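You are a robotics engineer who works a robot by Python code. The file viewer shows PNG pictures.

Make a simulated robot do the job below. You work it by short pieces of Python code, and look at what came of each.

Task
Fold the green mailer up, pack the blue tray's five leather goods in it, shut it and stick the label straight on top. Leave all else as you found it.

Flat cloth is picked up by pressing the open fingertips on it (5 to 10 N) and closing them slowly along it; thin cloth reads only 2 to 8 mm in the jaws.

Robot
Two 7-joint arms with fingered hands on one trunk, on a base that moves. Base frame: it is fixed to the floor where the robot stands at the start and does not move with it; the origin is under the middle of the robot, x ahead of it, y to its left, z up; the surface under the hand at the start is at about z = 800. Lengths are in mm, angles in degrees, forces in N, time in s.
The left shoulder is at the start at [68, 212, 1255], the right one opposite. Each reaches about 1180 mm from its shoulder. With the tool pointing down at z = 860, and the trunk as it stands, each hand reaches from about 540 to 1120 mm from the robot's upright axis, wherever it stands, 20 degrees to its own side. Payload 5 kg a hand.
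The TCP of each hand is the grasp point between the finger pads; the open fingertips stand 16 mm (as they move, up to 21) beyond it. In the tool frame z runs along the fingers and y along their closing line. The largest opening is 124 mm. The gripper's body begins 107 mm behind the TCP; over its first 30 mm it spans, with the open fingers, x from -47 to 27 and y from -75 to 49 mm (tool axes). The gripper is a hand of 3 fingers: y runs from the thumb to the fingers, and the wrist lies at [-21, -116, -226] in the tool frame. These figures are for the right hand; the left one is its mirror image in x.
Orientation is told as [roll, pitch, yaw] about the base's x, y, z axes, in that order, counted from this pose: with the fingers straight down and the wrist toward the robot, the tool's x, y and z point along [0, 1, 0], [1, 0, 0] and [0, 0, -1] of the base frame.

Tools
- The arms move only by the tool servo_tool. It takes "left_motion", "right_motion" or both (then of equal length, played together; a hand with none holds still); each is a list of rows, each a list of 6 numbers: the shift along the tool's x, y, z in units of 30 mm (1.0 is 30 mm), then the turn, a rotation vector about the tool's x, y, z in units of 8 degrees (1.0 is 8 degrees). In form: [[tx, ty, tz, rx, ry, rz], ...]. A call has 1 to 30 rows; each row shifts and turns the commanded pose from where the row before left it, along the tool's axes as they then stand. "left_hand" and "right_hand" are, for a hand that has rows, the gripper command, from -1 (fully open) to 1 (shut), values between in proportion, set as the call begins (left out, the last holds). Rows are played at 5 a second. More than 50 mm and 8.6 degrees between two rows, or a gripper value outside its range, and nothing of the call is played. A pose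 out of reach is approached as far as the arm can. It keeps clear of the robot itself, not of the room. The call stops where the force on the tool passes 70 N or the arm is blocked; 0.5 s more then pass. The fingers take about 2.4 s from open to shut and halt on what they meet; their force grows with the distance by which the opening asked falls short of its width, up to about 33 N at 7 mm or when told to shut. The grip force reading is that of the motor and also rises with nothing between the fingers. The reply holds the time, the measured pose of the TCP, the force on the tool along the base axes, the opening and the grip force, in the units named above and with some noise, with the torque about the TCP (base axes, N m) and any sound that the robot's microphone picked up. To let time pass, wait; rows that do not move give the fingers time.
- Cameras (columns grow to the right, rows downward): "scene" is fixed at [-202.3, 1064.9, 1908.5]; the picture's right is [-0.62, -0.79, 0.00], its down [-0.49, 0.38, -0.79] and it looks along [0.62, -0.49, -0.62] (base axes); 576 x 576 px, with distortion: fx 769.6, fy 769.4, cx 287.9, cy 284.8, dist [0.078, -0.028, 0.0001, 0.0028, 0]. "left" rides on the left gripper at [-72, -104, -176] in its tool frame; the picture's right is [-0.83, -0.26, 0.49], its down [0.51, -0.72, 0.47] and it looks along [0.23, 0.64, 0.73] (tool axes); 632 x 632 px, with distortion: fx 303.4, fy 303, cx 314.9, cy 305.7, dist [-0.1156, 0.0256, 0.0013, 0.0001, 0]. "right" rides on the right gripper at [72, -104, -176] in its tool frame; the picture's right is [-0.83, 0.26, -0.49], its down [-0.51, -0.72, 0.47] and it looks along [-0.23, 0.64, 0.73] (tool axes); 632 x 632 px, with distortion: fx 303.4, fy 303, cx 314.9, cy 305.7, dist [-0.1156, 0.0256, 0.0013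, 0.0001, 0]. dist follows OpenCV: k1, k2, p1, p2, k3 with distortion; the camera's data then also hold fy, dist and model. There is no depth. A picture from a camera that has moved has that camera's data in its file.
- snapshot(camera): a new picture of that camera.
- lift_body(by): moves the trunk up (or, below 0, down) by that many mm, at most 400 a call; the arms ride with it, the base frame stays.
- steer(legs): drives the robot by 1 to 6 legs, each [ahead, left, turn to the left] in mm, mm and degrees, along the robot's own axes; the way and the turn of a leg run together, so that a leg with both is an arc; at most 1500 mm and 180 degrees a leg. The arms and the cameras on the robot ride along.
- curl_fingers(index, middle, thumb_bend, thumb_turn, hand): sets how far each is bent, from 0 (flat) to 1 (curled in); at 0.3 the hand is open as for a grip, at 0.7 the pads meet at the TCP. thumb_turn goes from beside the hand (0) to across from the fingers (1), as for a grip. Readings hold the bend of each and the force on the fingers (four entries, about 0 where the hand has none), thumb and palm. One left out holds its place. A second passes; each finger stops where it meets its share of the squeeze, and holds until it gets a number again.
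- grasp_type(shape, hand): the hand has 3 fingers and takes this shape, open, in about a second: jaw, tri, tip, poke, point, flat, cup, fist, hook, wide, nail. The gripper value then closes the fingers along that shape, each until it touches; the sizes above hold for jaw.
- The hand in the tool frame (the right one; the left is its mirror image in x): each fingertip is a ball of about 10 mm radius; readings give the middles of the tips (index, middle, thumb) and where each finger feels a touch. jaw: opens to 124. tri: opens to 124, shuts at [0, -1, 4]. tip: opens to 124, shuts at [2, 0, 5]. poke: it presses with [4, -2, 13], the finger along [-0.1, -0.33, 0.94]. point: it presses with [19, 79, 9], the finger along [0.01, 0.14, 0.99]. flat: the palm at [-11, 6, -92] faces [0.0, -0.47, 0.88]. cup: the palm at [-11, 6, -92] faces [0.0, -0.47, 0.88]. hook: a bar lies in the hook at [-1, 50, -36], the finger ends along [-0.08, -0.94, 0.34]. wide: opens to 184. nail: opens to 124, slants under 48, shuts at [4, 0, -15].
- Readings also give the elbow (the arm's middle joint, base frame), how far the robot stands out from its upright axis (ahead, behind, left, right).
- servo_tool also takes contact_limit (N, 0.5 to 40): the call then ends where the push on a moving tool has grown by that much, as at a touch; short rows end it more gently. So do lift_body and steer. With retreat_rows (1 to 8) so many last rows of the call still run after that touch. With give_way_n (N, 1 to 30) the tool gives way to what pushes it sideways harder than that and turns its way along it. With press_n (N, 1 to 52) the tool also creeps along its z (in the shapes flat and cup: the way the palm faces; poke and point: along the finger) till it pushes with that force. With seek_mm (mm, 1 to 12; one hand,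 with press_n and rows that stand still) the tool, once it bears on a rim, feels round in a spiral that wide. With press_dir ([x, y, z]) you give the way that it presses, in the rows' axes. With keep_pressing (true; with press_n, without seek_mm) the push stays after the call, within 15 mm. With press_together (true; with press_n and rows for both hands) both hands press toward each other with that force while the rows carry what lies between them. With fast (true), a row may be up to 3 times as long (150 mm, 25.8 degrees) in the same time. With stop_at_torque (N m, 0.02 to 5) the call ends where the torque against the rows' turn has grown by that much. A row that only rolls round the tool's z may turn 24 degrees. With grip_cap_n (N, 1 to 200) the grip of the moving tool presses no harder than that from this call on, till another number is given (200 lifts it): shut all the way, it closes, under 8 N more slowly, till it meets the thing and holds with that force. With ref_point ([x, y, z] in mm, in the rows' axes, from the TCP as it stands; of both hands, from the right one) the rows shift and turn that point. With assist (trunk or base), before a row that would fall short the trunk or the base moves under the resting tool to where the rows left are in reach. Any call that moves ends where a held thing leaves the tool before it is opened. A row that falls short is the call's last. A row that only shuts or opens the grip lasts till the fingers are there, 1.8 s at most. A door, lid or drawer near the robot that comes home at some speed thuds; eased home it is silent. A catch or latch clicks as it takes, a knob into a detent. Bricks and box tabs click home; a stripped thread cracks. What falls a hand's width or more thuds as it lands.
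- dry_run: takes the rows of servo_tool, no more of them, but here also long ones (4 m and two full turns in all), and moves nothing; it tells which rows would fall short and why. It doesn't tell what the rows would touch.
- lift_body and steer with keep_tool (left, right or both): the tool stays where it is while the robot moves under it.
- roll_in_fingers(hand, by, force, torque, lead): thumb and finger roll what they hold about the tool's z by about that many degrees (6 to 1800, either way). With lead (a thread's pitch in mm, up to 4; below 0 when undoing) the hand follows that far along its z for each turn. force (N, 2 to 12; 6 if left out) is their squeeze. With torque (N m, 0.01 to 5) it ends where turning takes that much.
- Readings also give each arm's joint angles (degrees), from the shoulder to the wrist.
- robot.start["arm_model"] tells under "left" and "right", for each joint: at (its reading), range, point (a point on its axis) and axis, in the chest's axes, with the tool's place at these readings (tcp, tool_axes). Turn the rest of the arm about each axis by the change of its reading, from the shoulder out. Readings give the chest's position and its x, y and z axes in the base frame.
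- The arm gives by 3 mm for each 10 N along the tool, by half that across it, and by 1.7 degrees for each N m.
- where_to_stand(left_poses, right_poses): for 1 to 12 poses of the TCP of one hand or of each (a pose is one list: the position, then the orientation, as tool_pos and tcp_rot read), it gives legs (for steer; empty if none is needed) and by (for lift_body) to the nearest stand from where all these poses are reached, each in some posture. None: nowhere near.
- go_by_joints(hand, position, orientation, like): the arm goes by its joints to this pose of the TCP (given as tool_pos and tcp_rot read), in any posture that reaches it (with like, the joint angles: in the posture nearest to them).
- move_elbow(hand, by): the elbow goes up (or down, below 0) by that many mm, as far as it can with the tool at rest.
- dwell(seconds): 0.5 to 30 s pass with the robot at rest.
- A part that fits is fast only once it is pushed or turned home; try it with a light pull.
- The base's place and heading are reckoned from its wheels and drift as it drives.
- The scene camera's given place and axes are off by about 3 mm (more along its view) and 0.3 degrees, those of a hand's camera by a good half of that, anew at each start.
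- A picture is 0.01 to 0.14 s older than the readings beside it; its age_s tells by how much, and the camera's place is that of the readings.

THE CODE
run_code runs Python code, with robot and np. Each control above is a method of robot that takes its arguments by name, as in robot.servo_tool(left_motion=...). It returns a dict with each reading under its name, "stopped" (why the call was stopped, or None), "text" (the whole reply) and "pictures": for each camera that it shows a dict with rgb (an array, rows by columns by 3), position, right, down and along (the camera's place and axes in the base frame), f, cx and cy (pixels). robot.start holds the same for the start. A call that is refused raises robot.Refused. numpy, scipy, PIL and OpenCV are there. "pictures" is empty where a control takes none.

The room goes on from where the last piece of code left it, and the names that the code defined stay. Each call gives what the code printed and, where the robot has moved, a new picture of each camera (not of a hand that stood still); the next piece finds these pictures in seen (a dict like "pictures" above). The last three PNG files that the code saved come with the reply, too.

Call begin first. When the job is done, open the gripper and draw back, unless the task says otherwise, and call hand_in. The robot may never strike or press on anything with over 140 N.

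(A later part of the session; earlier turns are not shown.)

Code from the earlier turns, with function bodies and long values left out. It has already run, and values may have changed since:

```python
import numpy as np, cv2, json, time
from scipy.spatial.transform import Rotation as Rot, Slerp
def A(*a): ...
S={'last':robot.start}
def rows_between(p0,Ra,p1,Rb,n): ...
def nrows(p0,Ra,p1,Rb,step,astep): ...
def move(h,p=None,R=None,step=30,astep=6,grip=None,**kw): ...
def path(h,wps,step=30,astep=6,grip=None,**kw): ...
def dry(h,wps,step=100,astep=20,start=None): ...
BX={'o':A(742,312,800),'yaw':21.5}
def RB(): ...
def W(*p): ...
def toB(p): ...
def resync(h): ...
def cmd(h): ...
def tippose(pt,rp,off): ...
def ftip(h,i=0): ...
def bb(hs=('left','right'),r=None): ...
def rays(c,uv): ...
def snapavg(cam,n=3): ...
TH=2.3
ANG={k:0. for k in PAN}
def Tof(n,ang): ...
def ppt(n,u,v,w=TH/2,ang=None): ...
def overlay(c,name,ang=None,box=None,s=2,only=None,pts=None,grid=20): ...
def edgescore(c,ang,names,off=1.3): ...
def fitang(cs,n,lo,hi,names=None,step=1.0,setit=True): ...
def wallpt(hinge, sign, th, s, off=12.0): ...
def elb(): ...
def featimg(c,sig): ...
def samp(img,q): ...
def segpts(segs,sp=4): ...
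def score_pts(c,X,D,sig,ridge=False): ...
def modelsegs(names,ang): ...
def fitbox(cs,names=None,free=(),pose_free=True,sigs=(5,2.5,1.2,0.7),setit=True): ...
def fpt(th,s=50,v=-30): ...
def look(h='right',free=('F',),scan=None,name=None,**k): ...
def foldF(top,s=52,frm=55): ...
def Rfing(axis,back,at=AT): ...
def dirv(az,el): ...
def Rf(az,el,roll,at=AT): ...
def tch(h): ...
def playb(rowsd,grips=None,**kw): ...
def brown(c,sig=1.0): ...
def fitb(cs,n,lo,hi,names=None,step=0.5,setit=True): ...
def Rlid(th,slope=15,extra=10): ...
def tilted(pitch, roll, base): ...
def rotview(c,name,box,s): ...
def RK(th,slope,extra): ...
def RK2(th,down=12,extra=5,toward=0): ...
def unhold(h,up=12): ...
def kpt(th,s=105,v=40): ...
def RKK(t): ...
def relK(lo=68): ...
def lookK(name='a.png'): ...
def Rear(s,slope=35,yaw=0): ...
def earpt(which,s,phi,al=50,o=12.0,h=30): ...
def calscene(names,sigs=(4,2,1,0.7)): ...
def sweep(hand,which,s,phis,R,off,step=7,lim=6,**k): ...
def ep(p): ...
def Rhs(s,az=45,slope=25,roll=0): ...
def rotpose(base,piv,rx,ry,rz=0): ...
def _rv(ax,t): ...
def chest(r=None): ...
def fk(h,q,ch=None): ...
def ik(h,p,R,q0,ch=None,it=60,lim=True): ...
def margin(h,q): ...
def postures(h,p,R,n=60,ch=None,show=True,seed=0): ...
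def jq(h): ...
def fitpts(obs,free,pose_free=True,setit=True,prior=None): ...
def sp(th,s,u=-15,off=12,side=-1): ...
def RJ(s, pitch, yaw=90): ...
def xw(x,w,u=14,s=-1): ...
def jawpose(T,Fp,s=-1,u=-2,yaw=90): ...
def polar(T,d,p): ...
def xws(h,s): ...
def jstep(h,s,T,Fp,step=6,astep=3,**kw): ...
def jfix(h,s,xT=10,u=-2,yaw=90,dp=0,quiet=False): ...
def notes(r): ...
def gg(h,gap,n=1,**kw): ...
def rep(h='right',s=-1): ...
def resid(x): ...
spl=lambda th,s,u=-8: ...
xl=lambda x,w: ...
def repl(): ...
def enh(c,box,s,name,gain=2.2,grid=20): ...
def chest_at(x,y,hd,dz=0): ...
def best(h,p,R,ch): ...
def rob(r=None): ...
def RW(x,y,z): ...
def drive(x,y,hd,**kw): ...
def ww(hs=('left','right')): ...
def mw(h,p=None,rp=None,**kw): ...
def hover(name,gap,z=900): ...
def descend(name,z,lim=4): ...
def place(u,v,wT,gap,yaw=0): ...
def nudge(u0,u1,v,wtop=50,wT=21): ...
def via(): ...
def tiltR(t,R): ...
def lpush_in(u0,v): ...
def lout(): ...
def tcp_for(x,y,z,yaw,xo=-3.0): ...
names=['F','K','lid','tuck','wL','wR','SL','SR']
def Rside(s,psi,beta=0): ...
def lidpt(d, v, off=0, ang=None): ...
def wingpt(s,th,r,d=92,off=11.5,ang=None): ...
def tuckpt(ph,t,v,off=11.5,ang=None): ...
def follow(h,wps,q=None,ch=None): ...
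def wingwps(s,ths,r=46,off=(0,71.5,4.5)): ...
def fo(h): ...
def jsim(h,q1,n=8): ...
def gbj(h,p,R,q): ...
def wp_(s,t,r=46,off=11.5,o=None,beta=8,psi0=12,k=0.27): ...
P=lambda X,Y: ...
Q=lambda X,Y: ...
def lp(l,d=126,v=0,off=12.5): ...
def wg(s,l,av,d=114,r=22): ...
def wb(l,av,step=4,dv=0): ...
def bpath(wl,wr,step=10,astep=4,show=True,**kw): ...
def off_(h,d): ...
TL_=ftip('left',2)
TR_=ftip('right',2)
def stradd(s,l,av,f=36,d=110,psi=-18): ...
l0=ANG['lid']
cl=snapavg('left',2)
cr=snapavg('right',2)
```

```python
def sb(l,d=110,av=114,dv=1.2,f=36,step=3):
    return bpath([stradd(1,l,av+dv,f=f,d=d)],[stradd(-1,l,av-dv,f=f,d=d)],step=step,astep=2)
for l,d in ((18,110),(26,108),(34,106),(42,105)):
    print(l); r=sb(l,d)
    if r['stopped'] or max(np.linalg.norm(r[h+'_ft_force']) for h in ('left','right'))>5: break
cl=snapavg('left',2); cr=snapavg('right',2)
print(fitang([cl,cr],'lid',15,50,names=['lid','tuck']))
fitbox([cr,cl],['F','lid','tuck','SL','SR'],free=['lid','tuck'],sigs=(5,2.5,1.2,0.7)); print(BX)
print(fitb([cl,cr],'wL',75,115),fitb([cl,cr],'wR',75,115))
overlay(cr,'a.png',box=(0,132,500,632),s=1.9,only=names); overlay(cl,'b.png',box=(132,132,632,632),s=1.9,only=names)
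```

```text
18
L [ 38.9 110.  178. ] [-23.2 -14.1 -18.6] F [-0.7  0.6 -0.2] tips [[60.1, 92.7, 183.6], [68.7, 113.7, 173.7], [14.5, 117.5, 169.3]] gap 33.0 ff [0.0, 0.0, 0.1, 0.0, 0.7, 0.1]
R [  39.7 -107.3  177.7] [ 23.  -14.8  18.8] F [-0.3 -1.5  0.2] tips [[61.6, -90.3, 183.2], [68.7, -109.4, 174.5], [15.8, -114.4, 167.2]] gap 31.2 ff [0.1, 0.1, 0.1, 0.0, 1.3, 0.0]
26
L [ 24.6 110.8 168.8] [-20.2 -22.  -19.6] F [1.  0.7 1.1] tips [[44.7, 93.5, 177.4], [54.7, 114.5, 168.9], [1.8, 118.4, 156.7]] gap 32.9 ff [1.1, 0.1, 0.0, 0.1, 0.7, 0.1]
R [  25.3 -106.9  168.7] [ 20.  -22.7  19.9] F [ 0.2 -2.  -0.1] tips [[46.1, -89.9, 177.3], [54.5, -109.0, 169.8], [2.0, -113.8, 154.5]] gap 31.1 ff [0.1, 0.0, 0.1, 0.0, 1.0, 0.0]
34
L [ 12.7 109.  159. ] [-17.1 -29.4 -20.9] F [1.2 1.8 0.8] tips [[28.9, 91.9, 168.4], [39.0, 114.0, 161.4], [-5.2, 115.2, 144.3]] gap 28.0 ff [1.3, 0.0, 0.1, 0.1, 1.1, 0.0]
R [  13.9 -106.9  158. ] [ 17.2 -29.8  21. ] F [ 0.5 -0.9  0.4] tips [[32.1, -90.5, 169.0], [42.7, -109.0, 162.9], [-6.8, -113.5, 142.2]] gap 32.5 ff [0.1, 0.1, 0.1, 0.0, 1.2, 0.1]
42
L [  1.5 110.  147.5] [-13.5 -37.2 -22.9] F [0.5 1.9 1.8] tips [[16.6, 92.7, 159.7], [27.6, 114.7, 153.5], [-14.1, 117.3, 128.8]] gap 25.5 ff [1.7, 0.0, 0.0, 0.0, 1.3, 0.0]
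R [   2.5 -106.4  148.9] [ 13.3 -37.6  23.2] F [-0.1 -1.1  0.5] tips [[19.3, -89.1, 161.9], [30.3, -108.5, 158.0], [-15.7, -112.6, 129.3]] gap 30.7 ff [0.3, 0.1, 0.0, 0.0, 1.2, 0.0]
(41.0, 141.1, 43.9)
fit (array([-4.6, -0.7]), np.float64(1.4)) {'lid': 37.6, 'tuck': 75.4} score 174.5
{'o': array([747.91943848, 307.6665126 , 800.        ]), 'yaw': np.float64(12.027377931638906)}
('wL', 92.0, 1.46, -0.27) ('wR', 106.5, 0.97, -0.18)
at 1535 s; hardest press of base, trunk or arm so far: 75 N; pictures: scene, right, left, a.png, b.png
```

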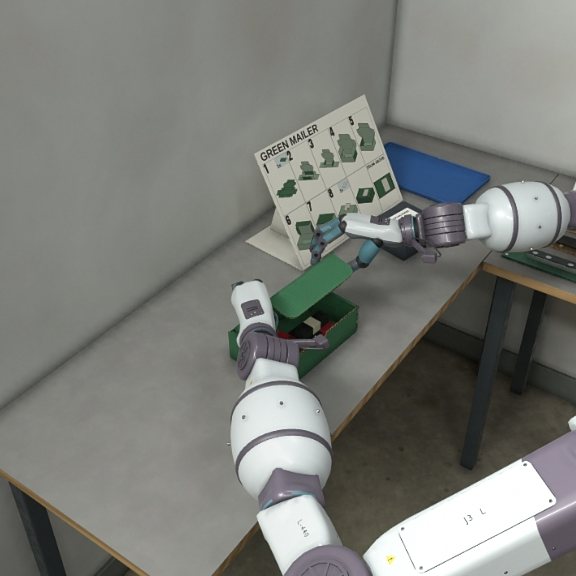

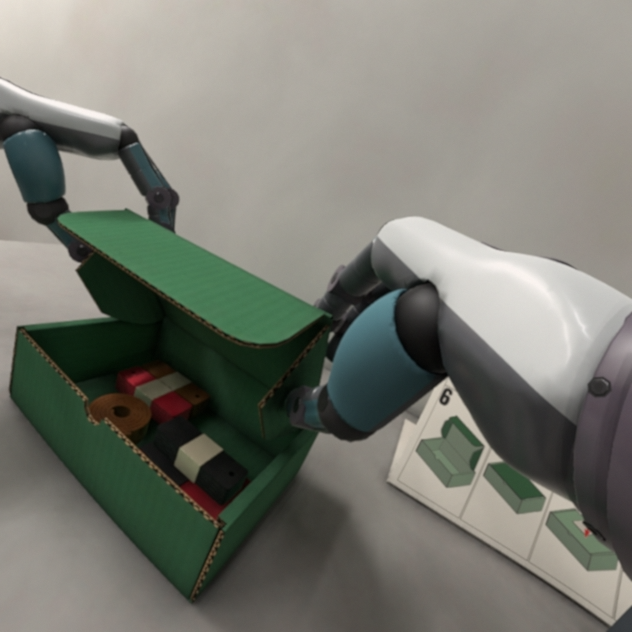

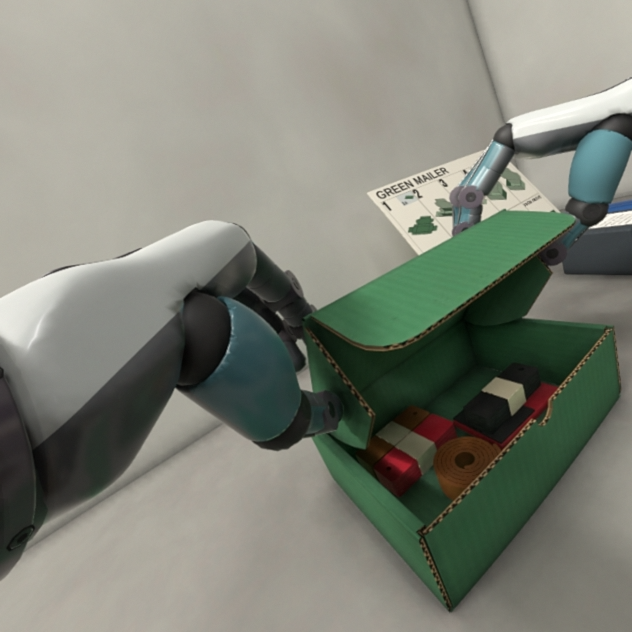

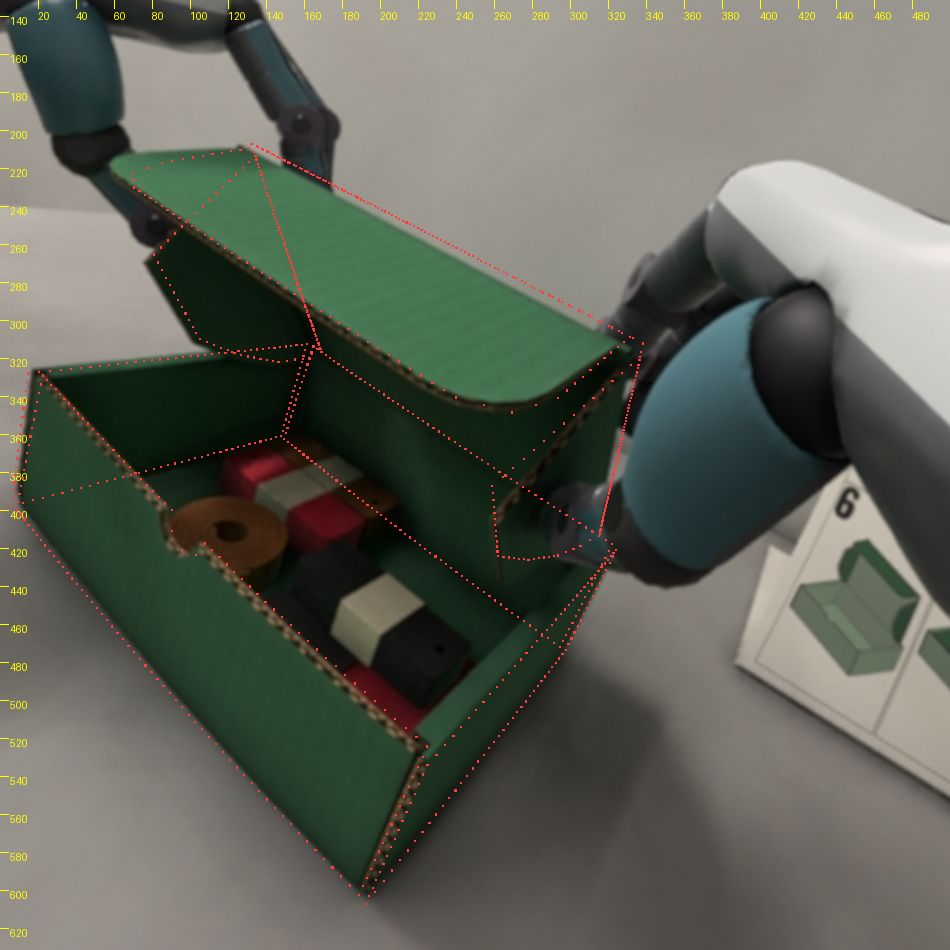

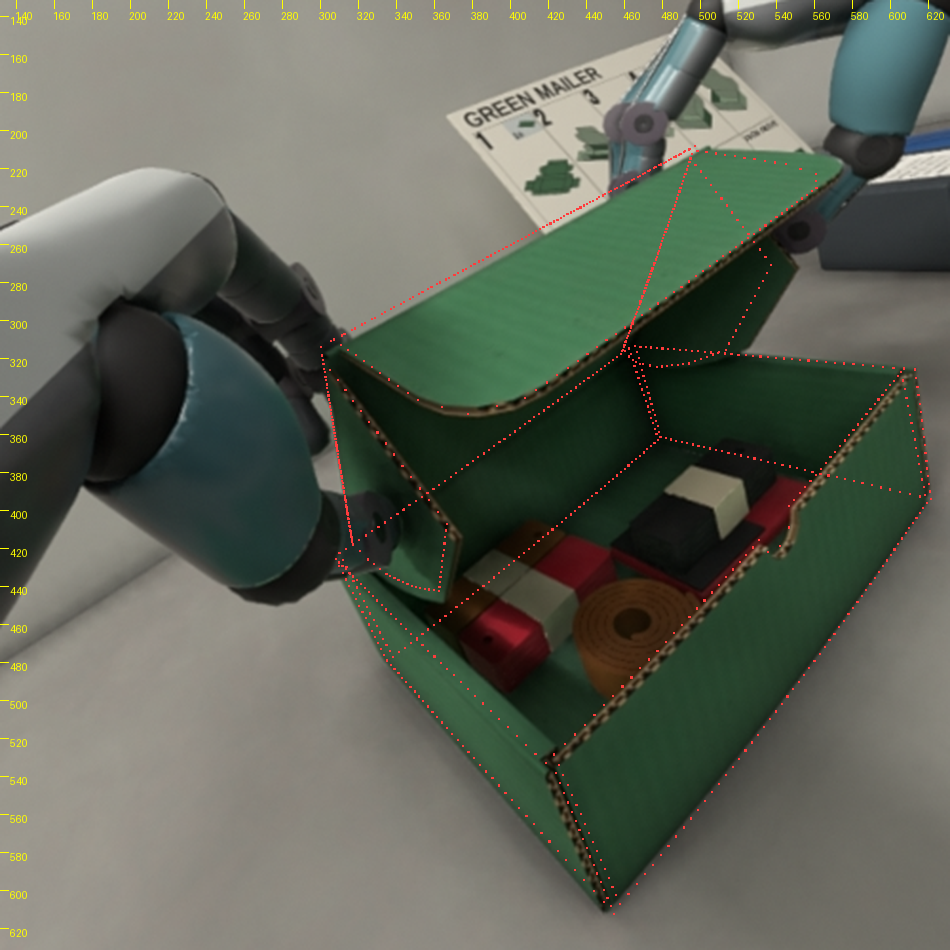

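```python
BX['o']=A(750.8,308.6,800); BX['yaw']=11.1; ANG.update(lid=41.5,tuck=66,wL=92,wR=92)
IL_=A(-8.4,25.6,5.0); IR_=A(8.4,25.6,5.0); print(ftip('left',0),ftip('right',0))
def strad2(s,l,av,d=105,al=40,f=-11.0):
    a=dict(ANG); a['lid']=l
    R=Rot.from_euler('y',-al,degrees=True).as_matrix()@Rside(s,-18,62)
    return tippose(lidpt(d,s*av,-f,a),R,IL_ if s>0 else IR_)
for h,s in (('left',1),('right',-1)): print(toB(cmd(h)[0]).round(1),toB(strad2(s,42,91+s*1.2,d=107)[0]).round(1))
for l,d in ((50,106),(58,105),(66,104)):
    print(l); r=bpath([strad2(1,l,92.5,d)],[strad2(-1,l,90.5,d)],step=3,astep=2); print(r['left_elbow'][2],r['right_elbow'][2])
    if r['stopped'] or max(np.linalg.norm(r[h+'_ft_force']) for h in ('left','right'))>5: break
cl=snapavg('left',2); cr=snapavg('right',2); cs_=snapavg('scene',2); ANG['lid']=l
fitbox([cr,cl],['F','lid','tuck','SL','SR'],free=['lid','tuck'],sigs=(2.5,1.2,0.7)); print(BX)
overlay(cr,'a.png',box=(0,132,500,632),s=1.9,only=names); overlay(cl,'b.png',box=(132,132,632,632),s=1.9,only=names)
```

```text
[-9.1 23.8  5. ] [ 8.3 25.5  5.3]
[  4.7 108.9 148.3] [  2.4 109.4 148. ]
[   3.3 -105.9  148.9] [   2.4 -107.   148. ]
50
L [ -8.7 110.9 139.7] [-13.6 -37.2 -22.9] F [1.1 0.5 1.3] tips [[6.4, 93.6, 151.9], [17.4, 115.5, 145.7], [-24.4, 118.2, 121.0]] gap 25.5 ff [1.3, 0.0, 0.0, 0.1, 0.8, 0.0]
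R [  -8.7 -107.6  138.7] [ 13.  -37.9  23.3] F [-0.2 -0.9  1.6] tips [[8.0, -90.4, 151.8], [16.9, -111.1, 146.6], [-24.4, -114.3, 121.0]] gap 31.0 ff [1.4, 0.0, 0.0, 0.0, 1.2, 0.0]
1056.7 1038.6
58
L [-19.4 111.7 127.8] [-13.6 -37.1 -22.9] F [1.3 1.3 0.5] tips [[-4.3, 94.5, 140.0], [6.7, 116.4, 133.8], [-35.0, 119.1, 109.1]] gap 25.3 ff [1.4, 0.0, 0.1, 0.0, 0.8, 0.0]
R [ -18.7 -108.3  126. ] [ 13.  -37.9  23.2] F [ 0.6 -0.3  0.6] tips [[-2.5, -90.5, 140.1], [6.5, -112.0, 134.4], [-35.3, -115.7, 108.0]] gap 29.7 ff [1.5, 0.1, 0.0, 0.0, 0.7, 0.0]
1045.1 1028.4
66
L [-27.6 110.3 115.3] [-13.6 -37.2 -22.9] F [1.2 0.8 1.6] tips [[-12.5, 93.0, 127.5], [-1.5, 115.0, 121.3], [-43.2, 117.6, 96.6]] gap 25.3 ff [1.6, 0.0, 0.0, 0.0, 0.9, 0.1]
R [ -25.2 -108.4  114.6] [ 13.2 -38.   23.3] F [ 1.2 -1.6  1.3] tips [[-9.4, -90.2, 127.9], [0.6, -111.5, 123.0], [-41.8, -115.7, 96.6]] gap 29.8 ff [0.9, 0.6, 0.0, 0.0, 0.9, 0.0]
1037.0 1019.0
fit (array([-8.7,  0.9]), np.float64(0.95)) {'lid': 64.1, 'tuck': 66.6} score 173.4
{'o': array([742.09524015, 307.80923815, 800.        ]), 'yaw': np.float64(12.052415791938873)}
at 1539 s; hardest press of base, trunk or arm so far: 75 N; pictures: scene, right, left, a.png, b.png
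```

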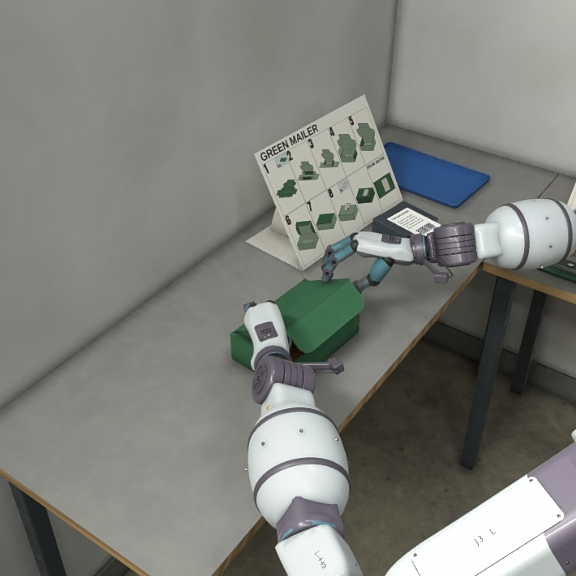

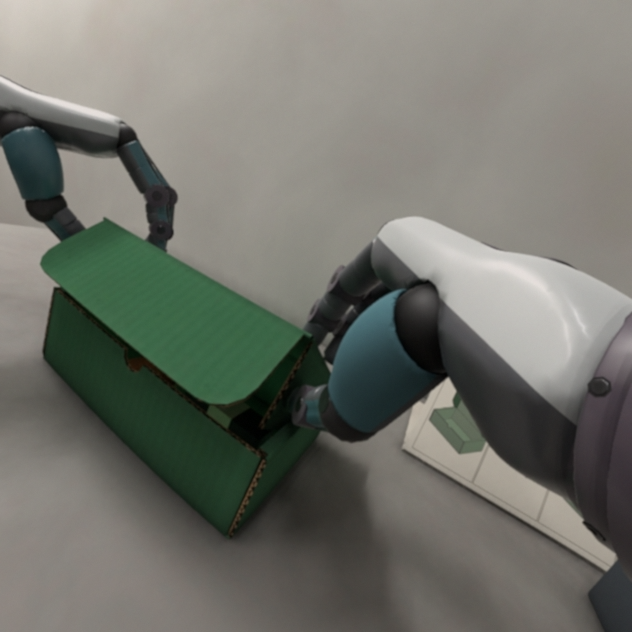

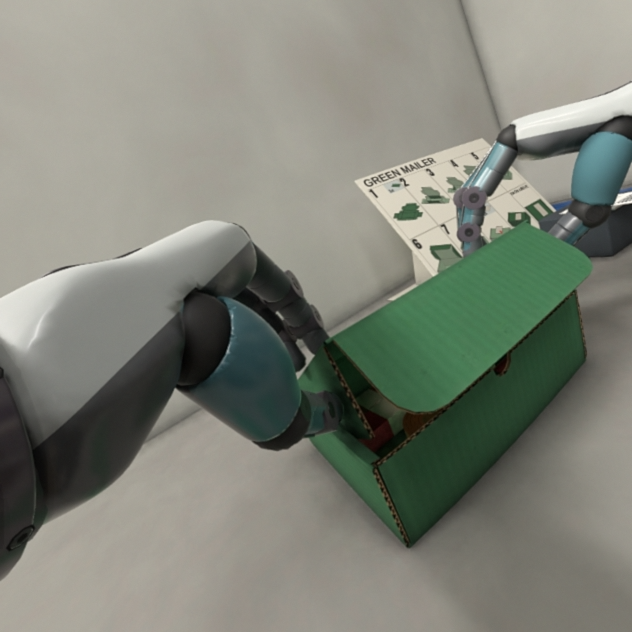

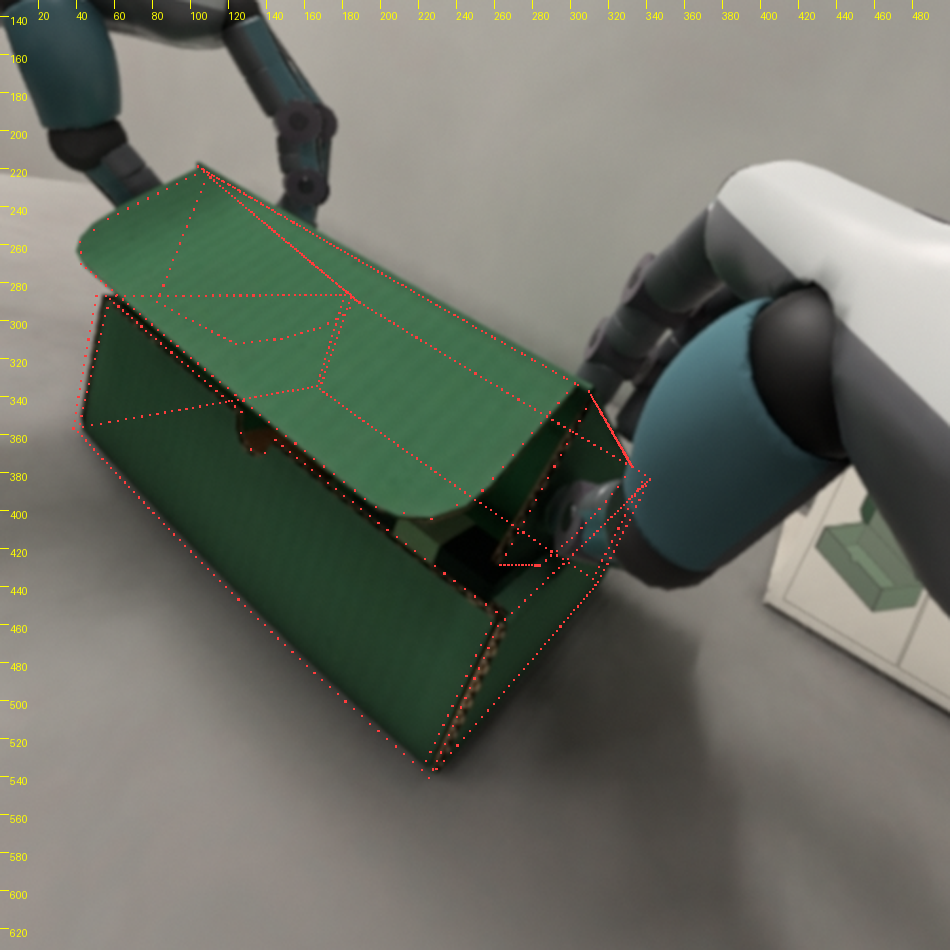

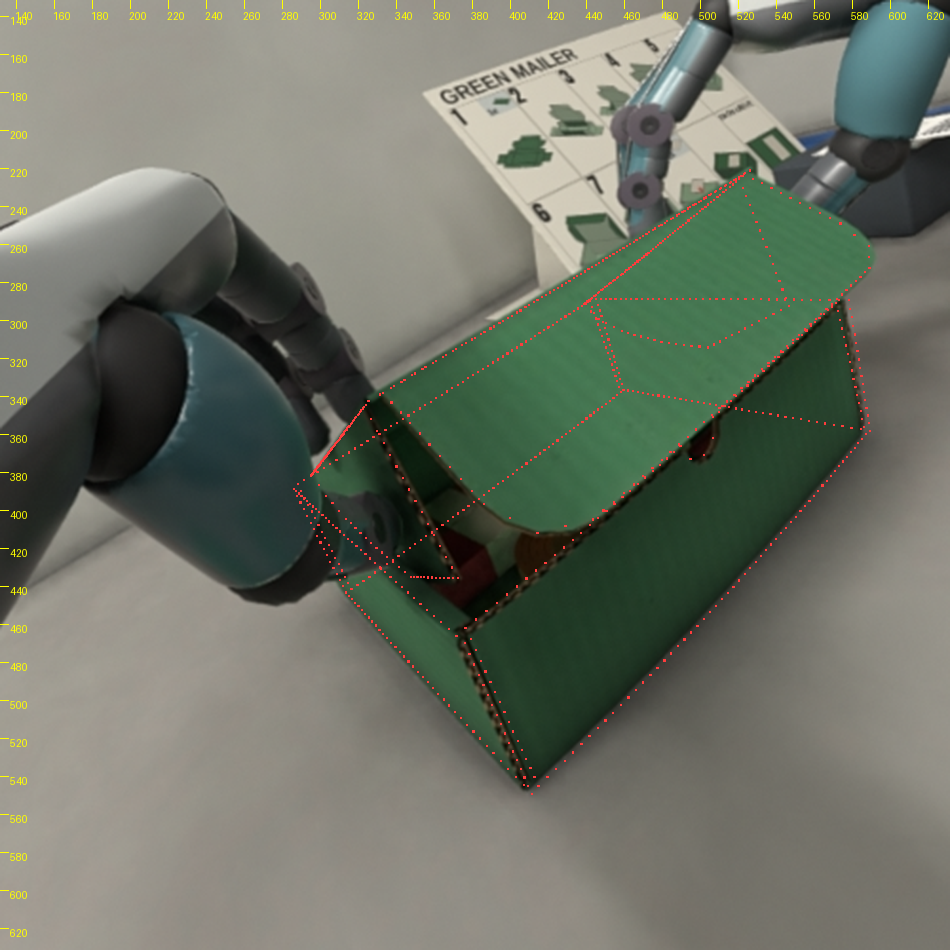

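```python
resync('left'); resync('right')
path('left',[off_('left',(2,10,6)),off_('left',(2,60,30))],step=6,quiet=True); bb('right')
RJ0=lambda pitch,yaw=12: RJ(1,pitch,yaw)
r=path('left',[(W(-50,150,220),RB()@RJ0(10)),(W(-50,10,200),RB()@RJ0(5))],step=20,astep=5,quiet=True,grip=1-46/62); bb(); ww('left')
cl=snapavg('left',3); cr=snapavg('right',3); cs_=snapavg('scene',2)
fitbox([cr,cl],['F','lid','tuck','SL','SR'],free=['lid','tuck','F'],sigs=(2.5,1.2,0.7)); print(BX)
overlay(cr,'a.png',box=(0,132,500,632),s=1.9,only=names); overlay(cl,'b.png',box=(132,132,632,632),s=1.9,only=names); print(S['last']['left_fingertips'])
```

```text
R [ -18.  -109.1  115.1] [ 13.1 -38.   22.3] F [ 0.6 -0.2  1. ] tips [[-1.5, -91.8, 128.7], [7.8, -112.6, 123.5], [-34.7, -116.2, 97.1]] gap 30.2 ff [1.2, 0.8, 0.0, 0.0, 0.9, 0.0]
L [-50.6  11.7 198.3] [  0.2  -5.6 -12.1] F [0.1 0.6 0.6] tips [[-20.3, -4.4, 195.6], [-14.5, 20.7, 196.6], [-83.7, 18.8, 190.6]] gap 42.5 ff [0.0, 0.1, 0.0, 0.0, 0.0, 0.0]
R [ -18.  -109.1  114.8] [ 13.1 -38.   22.3] F [ 0.  -1.2  0.4] tips [[-1.5, -91.8, 128.4], [7.8, -112.6, 123.2], [-34.7, -116.2, 96.8]] gap 30.2 ff [0.8, 0.4, 0.0, 0.0, 1.0, 0.0]
L [690.2, 308.7, 998.3] [0.2, -5.6, 0.0] F [0.0, 0.6, 0.6] gap 42.5 ff [0.0, 0.1, 0.0] elbow [285.9, 662.3, 1109.7] j [92, 37, -67, 113, 41, -80, 54]
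fit (array([-2.1, -0.3]), np.float64(-0.32)) {'lid': 63.3, 'tuck': 65.2, 'F': 95.1} score 148.7
{'o': array([740.09923287, 307.06934849, 800.        ]), 'yaw': np.float64(11.737042912251514)}
[[-9.5, 32.5, 5.9], [16.3, 33.1, 5.0], [0.0, -34.5, 4.4]]
at 1546 s; hardest press of base, trunk or arm so far: 75 N; pictures: scene, left, a.png, b.png
```

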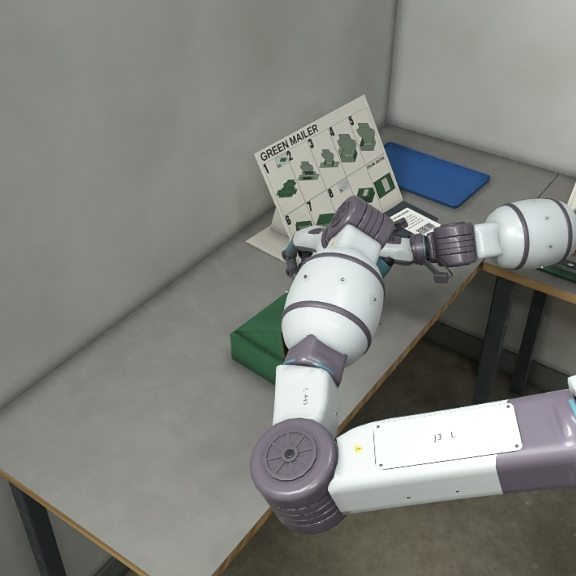

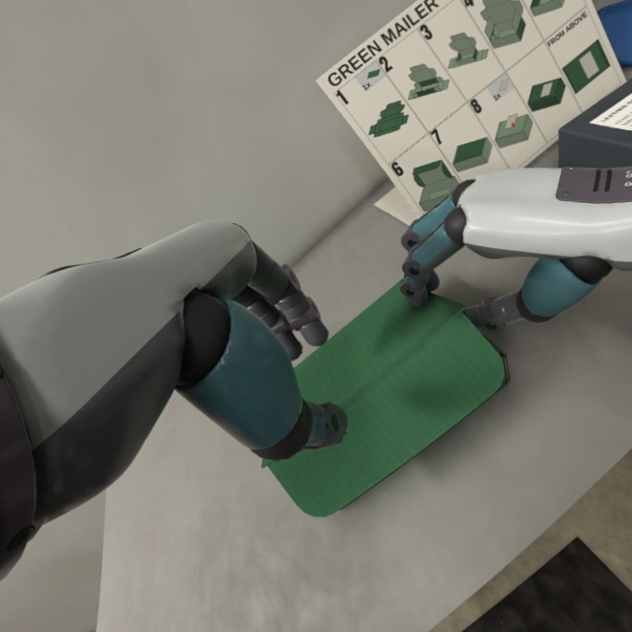

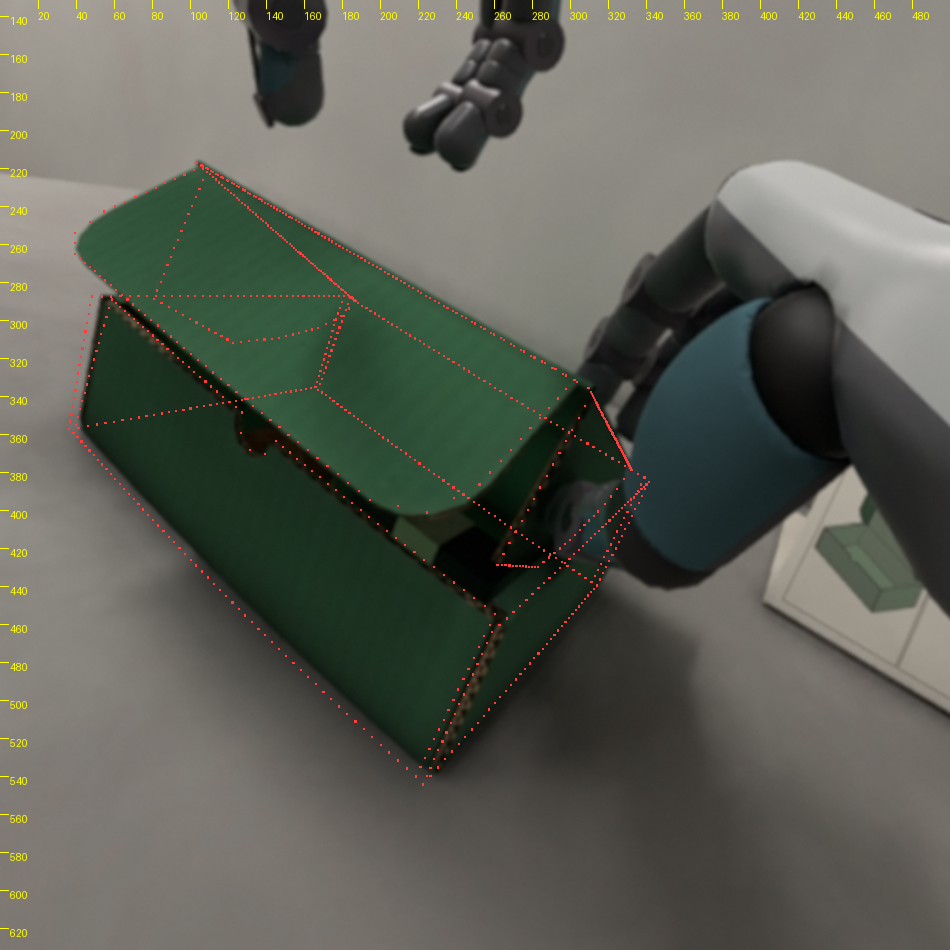

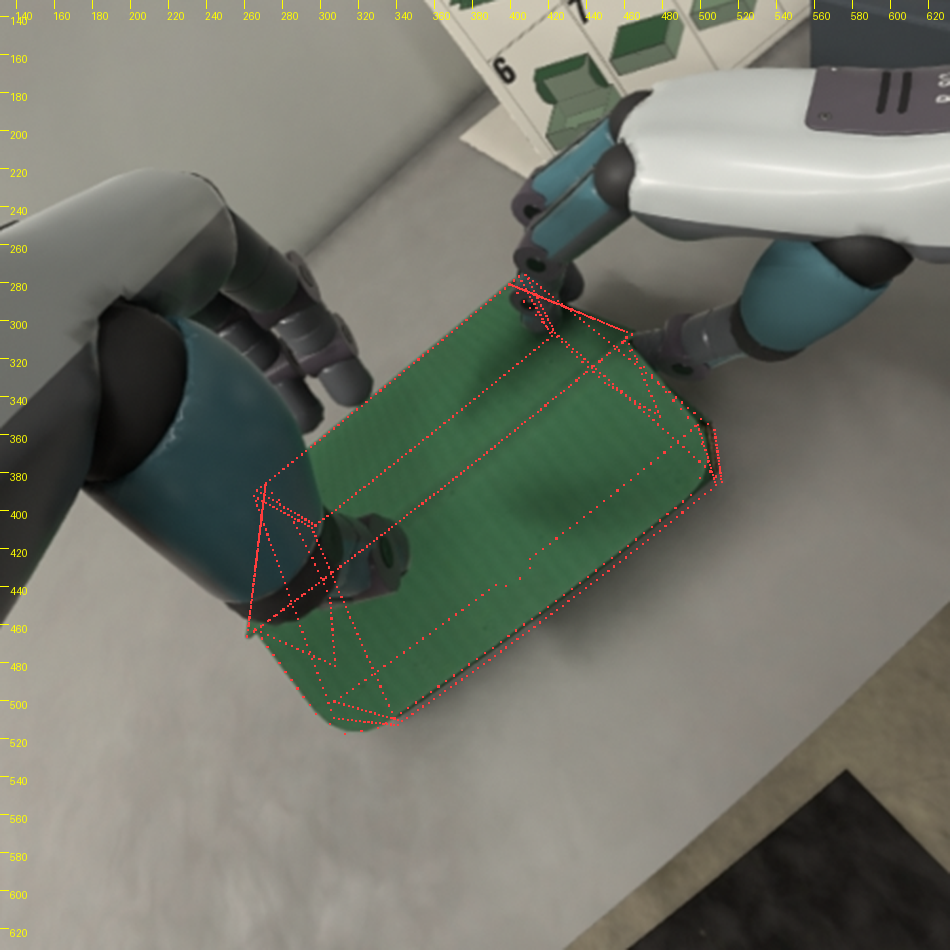

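```python
P=lambda X,Y:(0+X/1.9-.5,132+Y/1.9-.5); Q=lambda X,Y:(132+X/1.9-.5,132+Y/1.9-.5)
ANG.update(F=90)
obs=[(cr,'SR',-76,-118.3,P(435,770)),(cr,'SR',-76,-189,P(505,621)),(cr,'SL',-76,118.3,P(83,426)),(cr,'SL',-76,189,P(104,298)),(cr,'lid',293.6,106.7,P(200,164)),(cr,'lid',293.6,-106.7,P(591,389)),(cr,'wR',266,-168,P(497,560)),
(cl,'lid',293.6,-106.7,Q(632,333)),(cl,'lid',293.6,106.7,Q(248,636)),(cl,'lid',146.2,-106.7,Q(516,281)),(cr,'tuck',358,-82,P(400,515)),(cr,'tuck',358,82,P(80,264)),(cl,'tuck',358,82,Q(385,726)),(cl,'tuck',358,-82,Q(697,490))]
fitpts(obs,['lid','K','tuck','wR']); print(BX, fitb(cr,'F',80,100))
overlay(cr,'a.png',box=(0,132,500,632),s=1.9,only=names); overlay(cl,'b.png',box=(132,132,632,632),s=1.9,only=names)
print(ANG['lid']+ANG['K']-90, lidpt(0,0).round(1), lidpt(147.4,0).round(1), ppt('F',-146.5,0).round(1), tuckpt(ANG['tuck'],64.4,0,0).round(1))
```

```text
shift [ 5.7 -1.3  0.7] {'lid': 58.5, 'K': 92.2, 'tuck': 69.4, 'wR': 95.0} res [ 3.   2.   2.7  1.8 -1.   2.   0.2  0.2 -1.8 -0.6  2.4  0.3 -0.1  0.1
  0.7 -1.8  1.5  0.2 -3.6  1.1 -8.5 -2.2  1.1  0.6 -0.2 -2.5 -3.9 -1.5]
{'o': array([745.93403305, 306.9993685 , 800.        ]), 'yaw': np.float64(12.395096743258058)} ('F', 89.5, 4.58, -0.27)
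60.703425020726314 [72.8  0.  71.8] [-55.8   0.  143.9] [-76.1   0.   72.1] [-105.     0.   102.5]
at 1546 s; hardest press of base, trunk or arm so far: 75 N; pictures: a.png, b.png
```

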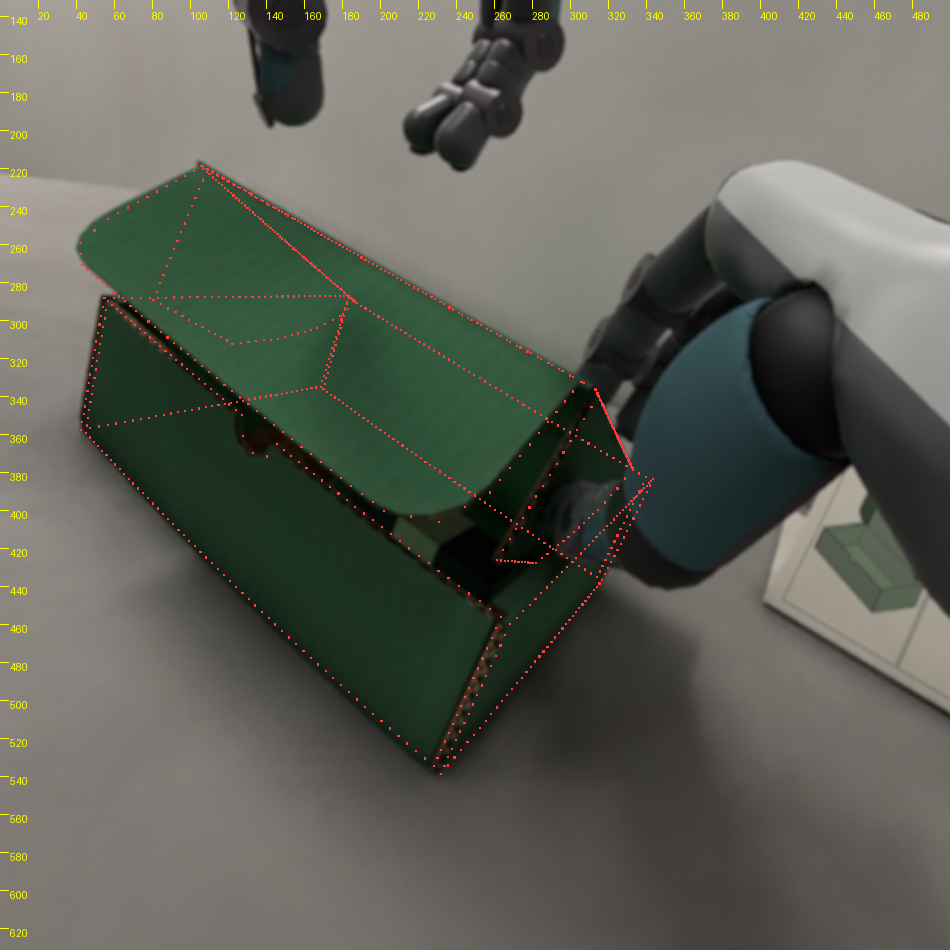

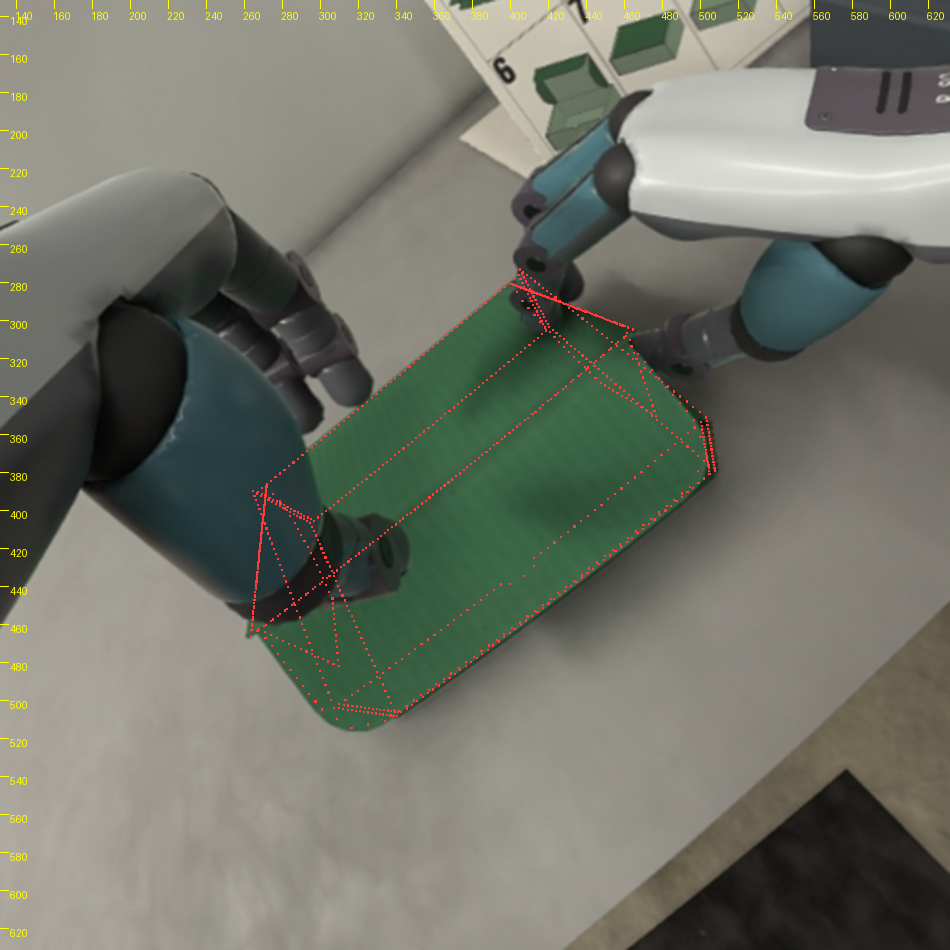

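```python
fitpts(obs[:10],['lid','K','wR']); print(BX, fitang([cr,cl],'tuck',55,80), fitb(cr,'F',80,100))
print(ANG['lid']+ANG['K']-90, lidpt(0,0).round(1), lidpt(147.4,0).round(1), ppt('F',-146.5,0).round(1), tuckpt(ANG['tuck'],64.4,0,0).round(1))
TH_=ftip('left',2); FM_=fo('left'); DD=np.hypot(*(FM_-TH_)[1:]); print(TH_,FM_,DD)
def jawlt(al,ph,t=30,offT=11.3,offF=12.0,yaw=6,v=0):
    # thumb on the tuck at t, fingers on the lid; al = lid tilt from upright
    a=dict(ANG); a['lid']=al+90-a['K']; T=tuckpt(ph,t,v,offT,a)
    ds=np.arange(60,146,0.25); F=np.array([lidpt(d,v,offF,a) for d in ds]); i=np.argmin(np.abs(np.linalg.norm(F-T,axis=1)-DD*np.cos(np.radians(yaw))))
    pit=np.degrees(np.arctan2(F[i,2]-T[2],F[i,0]-T[0]))
    return tippose(T,RJ(1,pit,yaw),TH_),(round(pit,1),ds[i],T.round(1),F[i].round(1))
for al,ph in ((60.5,67),(58,85),(58,107),(64,107),(71,107)): print(al,ph,jawlt(al,ph)[1])
al0=ANG['lid']+ANG['K']-90
(p_,R_),_=jawlt(al0,ANG['tuck'])
path('left',[(p_+A(0,0,16),R_)],step=10,astep=3,quiet=True)
r=move('left',p_+A(0,0,-1),R_,step=2,quiet=True,contact_limit=1.5); bb()
```

```text
shift [ 0.5  0.8 -0.6] {'lid': 58.7, 'K': 92.1, 'wR': 93.7} res [ 0.4  1.3 -0.2  0.9  0.3  0.8  1.5 -0.6 -0.8 -0.6 -0.  -0.4 -0.6  0.8
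 -0.1 -0.2 -0.1 -0.7 -3.3  1.3]
{'o': array([746.23015407, 307.83759592, 800.        ]), 'yaw': np.float64(11.776914478260991)} (66.0, 84.3, 53.0) ('F', 89.0, 5.32, -0.45)
60.76491774826928 [72.9  0.  71.8] [-55.7   0.  143.8] [-76.7   0.   72.1] [-107.3    0.   105.2]
[  0.  -34.5   4.4] [ 3.4  32.8   5.45] 67.30819043771716
60.5 67 (np.float64(2.2), np.float64(112.5), array([-86. ,   0. , 135.1]), array([-19.1,   0. , 137.6]))
58 85 (np.float64(5.6), np.float64(108.25), array([-79.1,   0. , 132.8]), array([-12.5,   0. , 139.3]))
58 107 (np.float64(9.1), np.float64(99.0), array([-70.7,   0. , 123.9]), array([ -4.7,   0. , 134.4]))
64 107 (np.float64(15.1), np.float64(99.0), array([-75.4,   0. , 108.6]), array([-10.8,   0. , 126. ]))
71 107 (np.float64(22.1), np.float64(99.0), array([-78.8,   0. ,  90.2]), array([-16.8,   0. , 115.4]))
L [-53.7  -2.4 140.5] [-0.2 -2.6 -6.1] F [ 0.7  0.4 -0.6] tips [[-22.1, -15.4, 136.1], [-18.8, 10.2, 136.9], [-87.7, 1.2, 134.5]] gap 42.8 ff [0.0, 0.1, 0.1, 0.0, 0.2, 0.0]
R [ -21.5 -108.4  114.8] [ 13.1 -38.   22.6] F [ 0.2 -1.1  2. ] tips [[-6.1, -91.2, 127.6], [4.3, -113.1, 123.3], [-38.2, -115.6, 96.8]] gap 30.0 ff [0.5, 0.0, 0.0, 0.1, 0.8, 0.0]
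  STOPPED: stopped in row 9 (left hand): the force on the tool changed by as much as was asked; the commanded pose now lies on the row's line, as far along as th
at 1550 s; hardest press of base, trunk or arm so far: 75 N; pictures: scene, left
```

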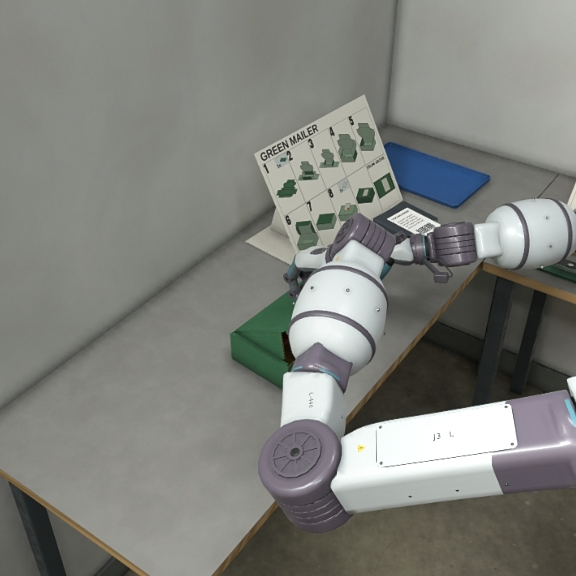

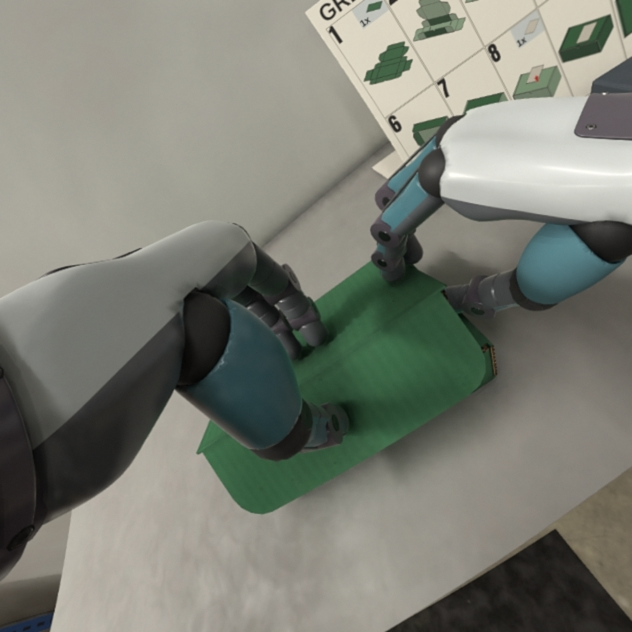

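```python
resync('left'); resync('right')
path('right',[off_('right',(3,-8,6)),off_('right',(3,-60,35))],step=6,quiet=True); bb('left')
RK=tiltR(-8,RJ(-1,0,84))
wr=[(W(20,-170,220),RB()@RJ(-1,10,40)),(W(110,-70,200),RB()@RJ(-1,0,75)),(W(125,0,150),RB()@RK),(W(112,0,48),RB()@RK)]
follow('right',wr); dry('right',wr,step=60,astep=15)
```

```text
L [-53.7  -2.4 140.8] [-0.2 -2.6 -6.1] F [ 0.1 -0.9  2. ] tips [[-22.1, -15.4, 136.4], [-18.8, 10.2, 137.2], [-87.7, 1.2, 134.8]] gap 44.9 ff [0.0, 0.9, 0.1, 0.1, 0.2, 0.0]
   [  20. -170.  220.] True [115, 54, -94, 103, 75, -41, 19] m 41 elbow [-383. -610.  453.] wrist [ -84. -285.  422.]
   [110. -70. 200.] True [113, 29, -90, 64, 113, -59, -43] m 51 elbow [-266. -436.  441.] wrist [ 100. -187.  426.]
   [125.   0. 150.] True [109, 12, -88, 37, 121, -72, -59] m 35 elbow [-238. -299.  408.] wrist [ 165. -117.  372.]
   [112.   0.  48.] True [103, 11, -88, 36, 120, -67, -64] m 34 elbow [-246. -294.  355.] wrist [ 152. -117.  270.]
10 rows: every row is in reach
right fingertips at the last pose, as now bent (base frame): [[843.0, 355.0, 843.0], [867.0, 357.0, 841.0], [858.0, 305.0, 845.0]]
at 1552 s; hardest press of base, trunk or arm so far: 75 N; pictures: scene, right
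```

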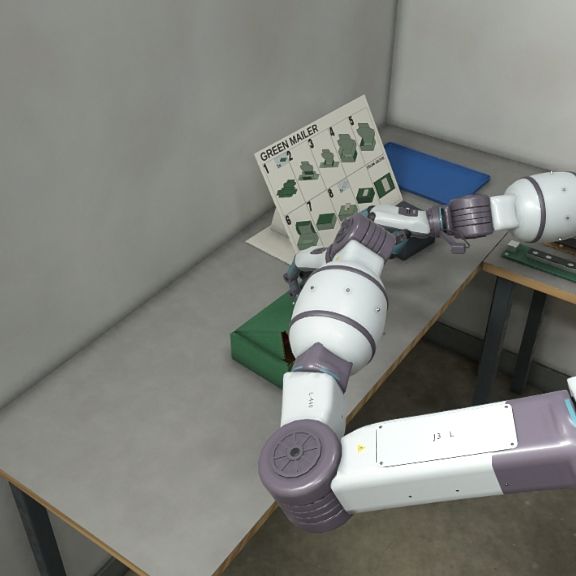

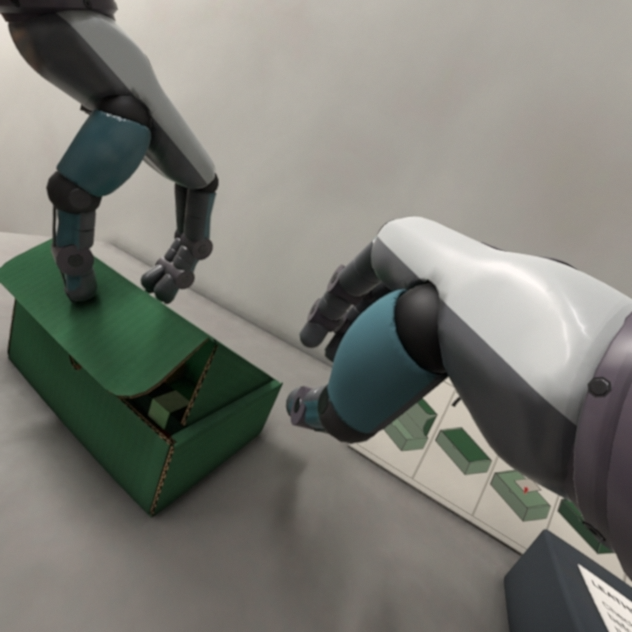

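```python
r=path('right',wr[:3],step=20,astep=5,quiet=True,grip=1-88/62); bb('right')
r=path('right',wr[3:],step=10,astep=5,quiet=True,contact_limit=3); bb('right'); ww('right')
cr=snapavg('right',2); cl=snapavg('left',2); cs_=snapavg('scene',2)
overlay(cr,'a.png',box=(0,132,500,632),s=1.9,only=names); overlay(cl,'b.png',box=(132,132,632,632),s=1.9,only=names)
```

```text
R [123.9   0.3 149.7] [ 8.   0.9 83.6] F [-1.  -1.   0.3] tips [[120.2, 54.0, 145.2], [144.4, 51.7, 141.6], [117.2, -54.1, 146.5]] gap 90.2 ff [0.1, 0.1, 0.0, 0.1, 0.0, 0.0]
R [111.3   1.3  48.9] [ 8.1  0.9 83.6] F [ 0.7  0.2 -0.3] tips [[107.5, 55.0, 44.4], [131.7, 52.7, 40.7], [104.5, -53.1, 45.7]] gap 90.2 ff [0.0, 0.0, 0.0, 0.0, 0.0, 0.0]
R [854.9, 331.8, 848.9] [8.1, 0.9, 95.4] F [0.7, 0.3, -0.3] gap 90.2 ff [0.0, 0.0, 0.0] elbow [562.6, -25.5, 1142.5] j [100, 11, -80, 36, 111, -70, -62]
at 1562 s; hardest press of base, trunk or arm so far: 75 N; pictures: scene, right, a.png, b.png
```

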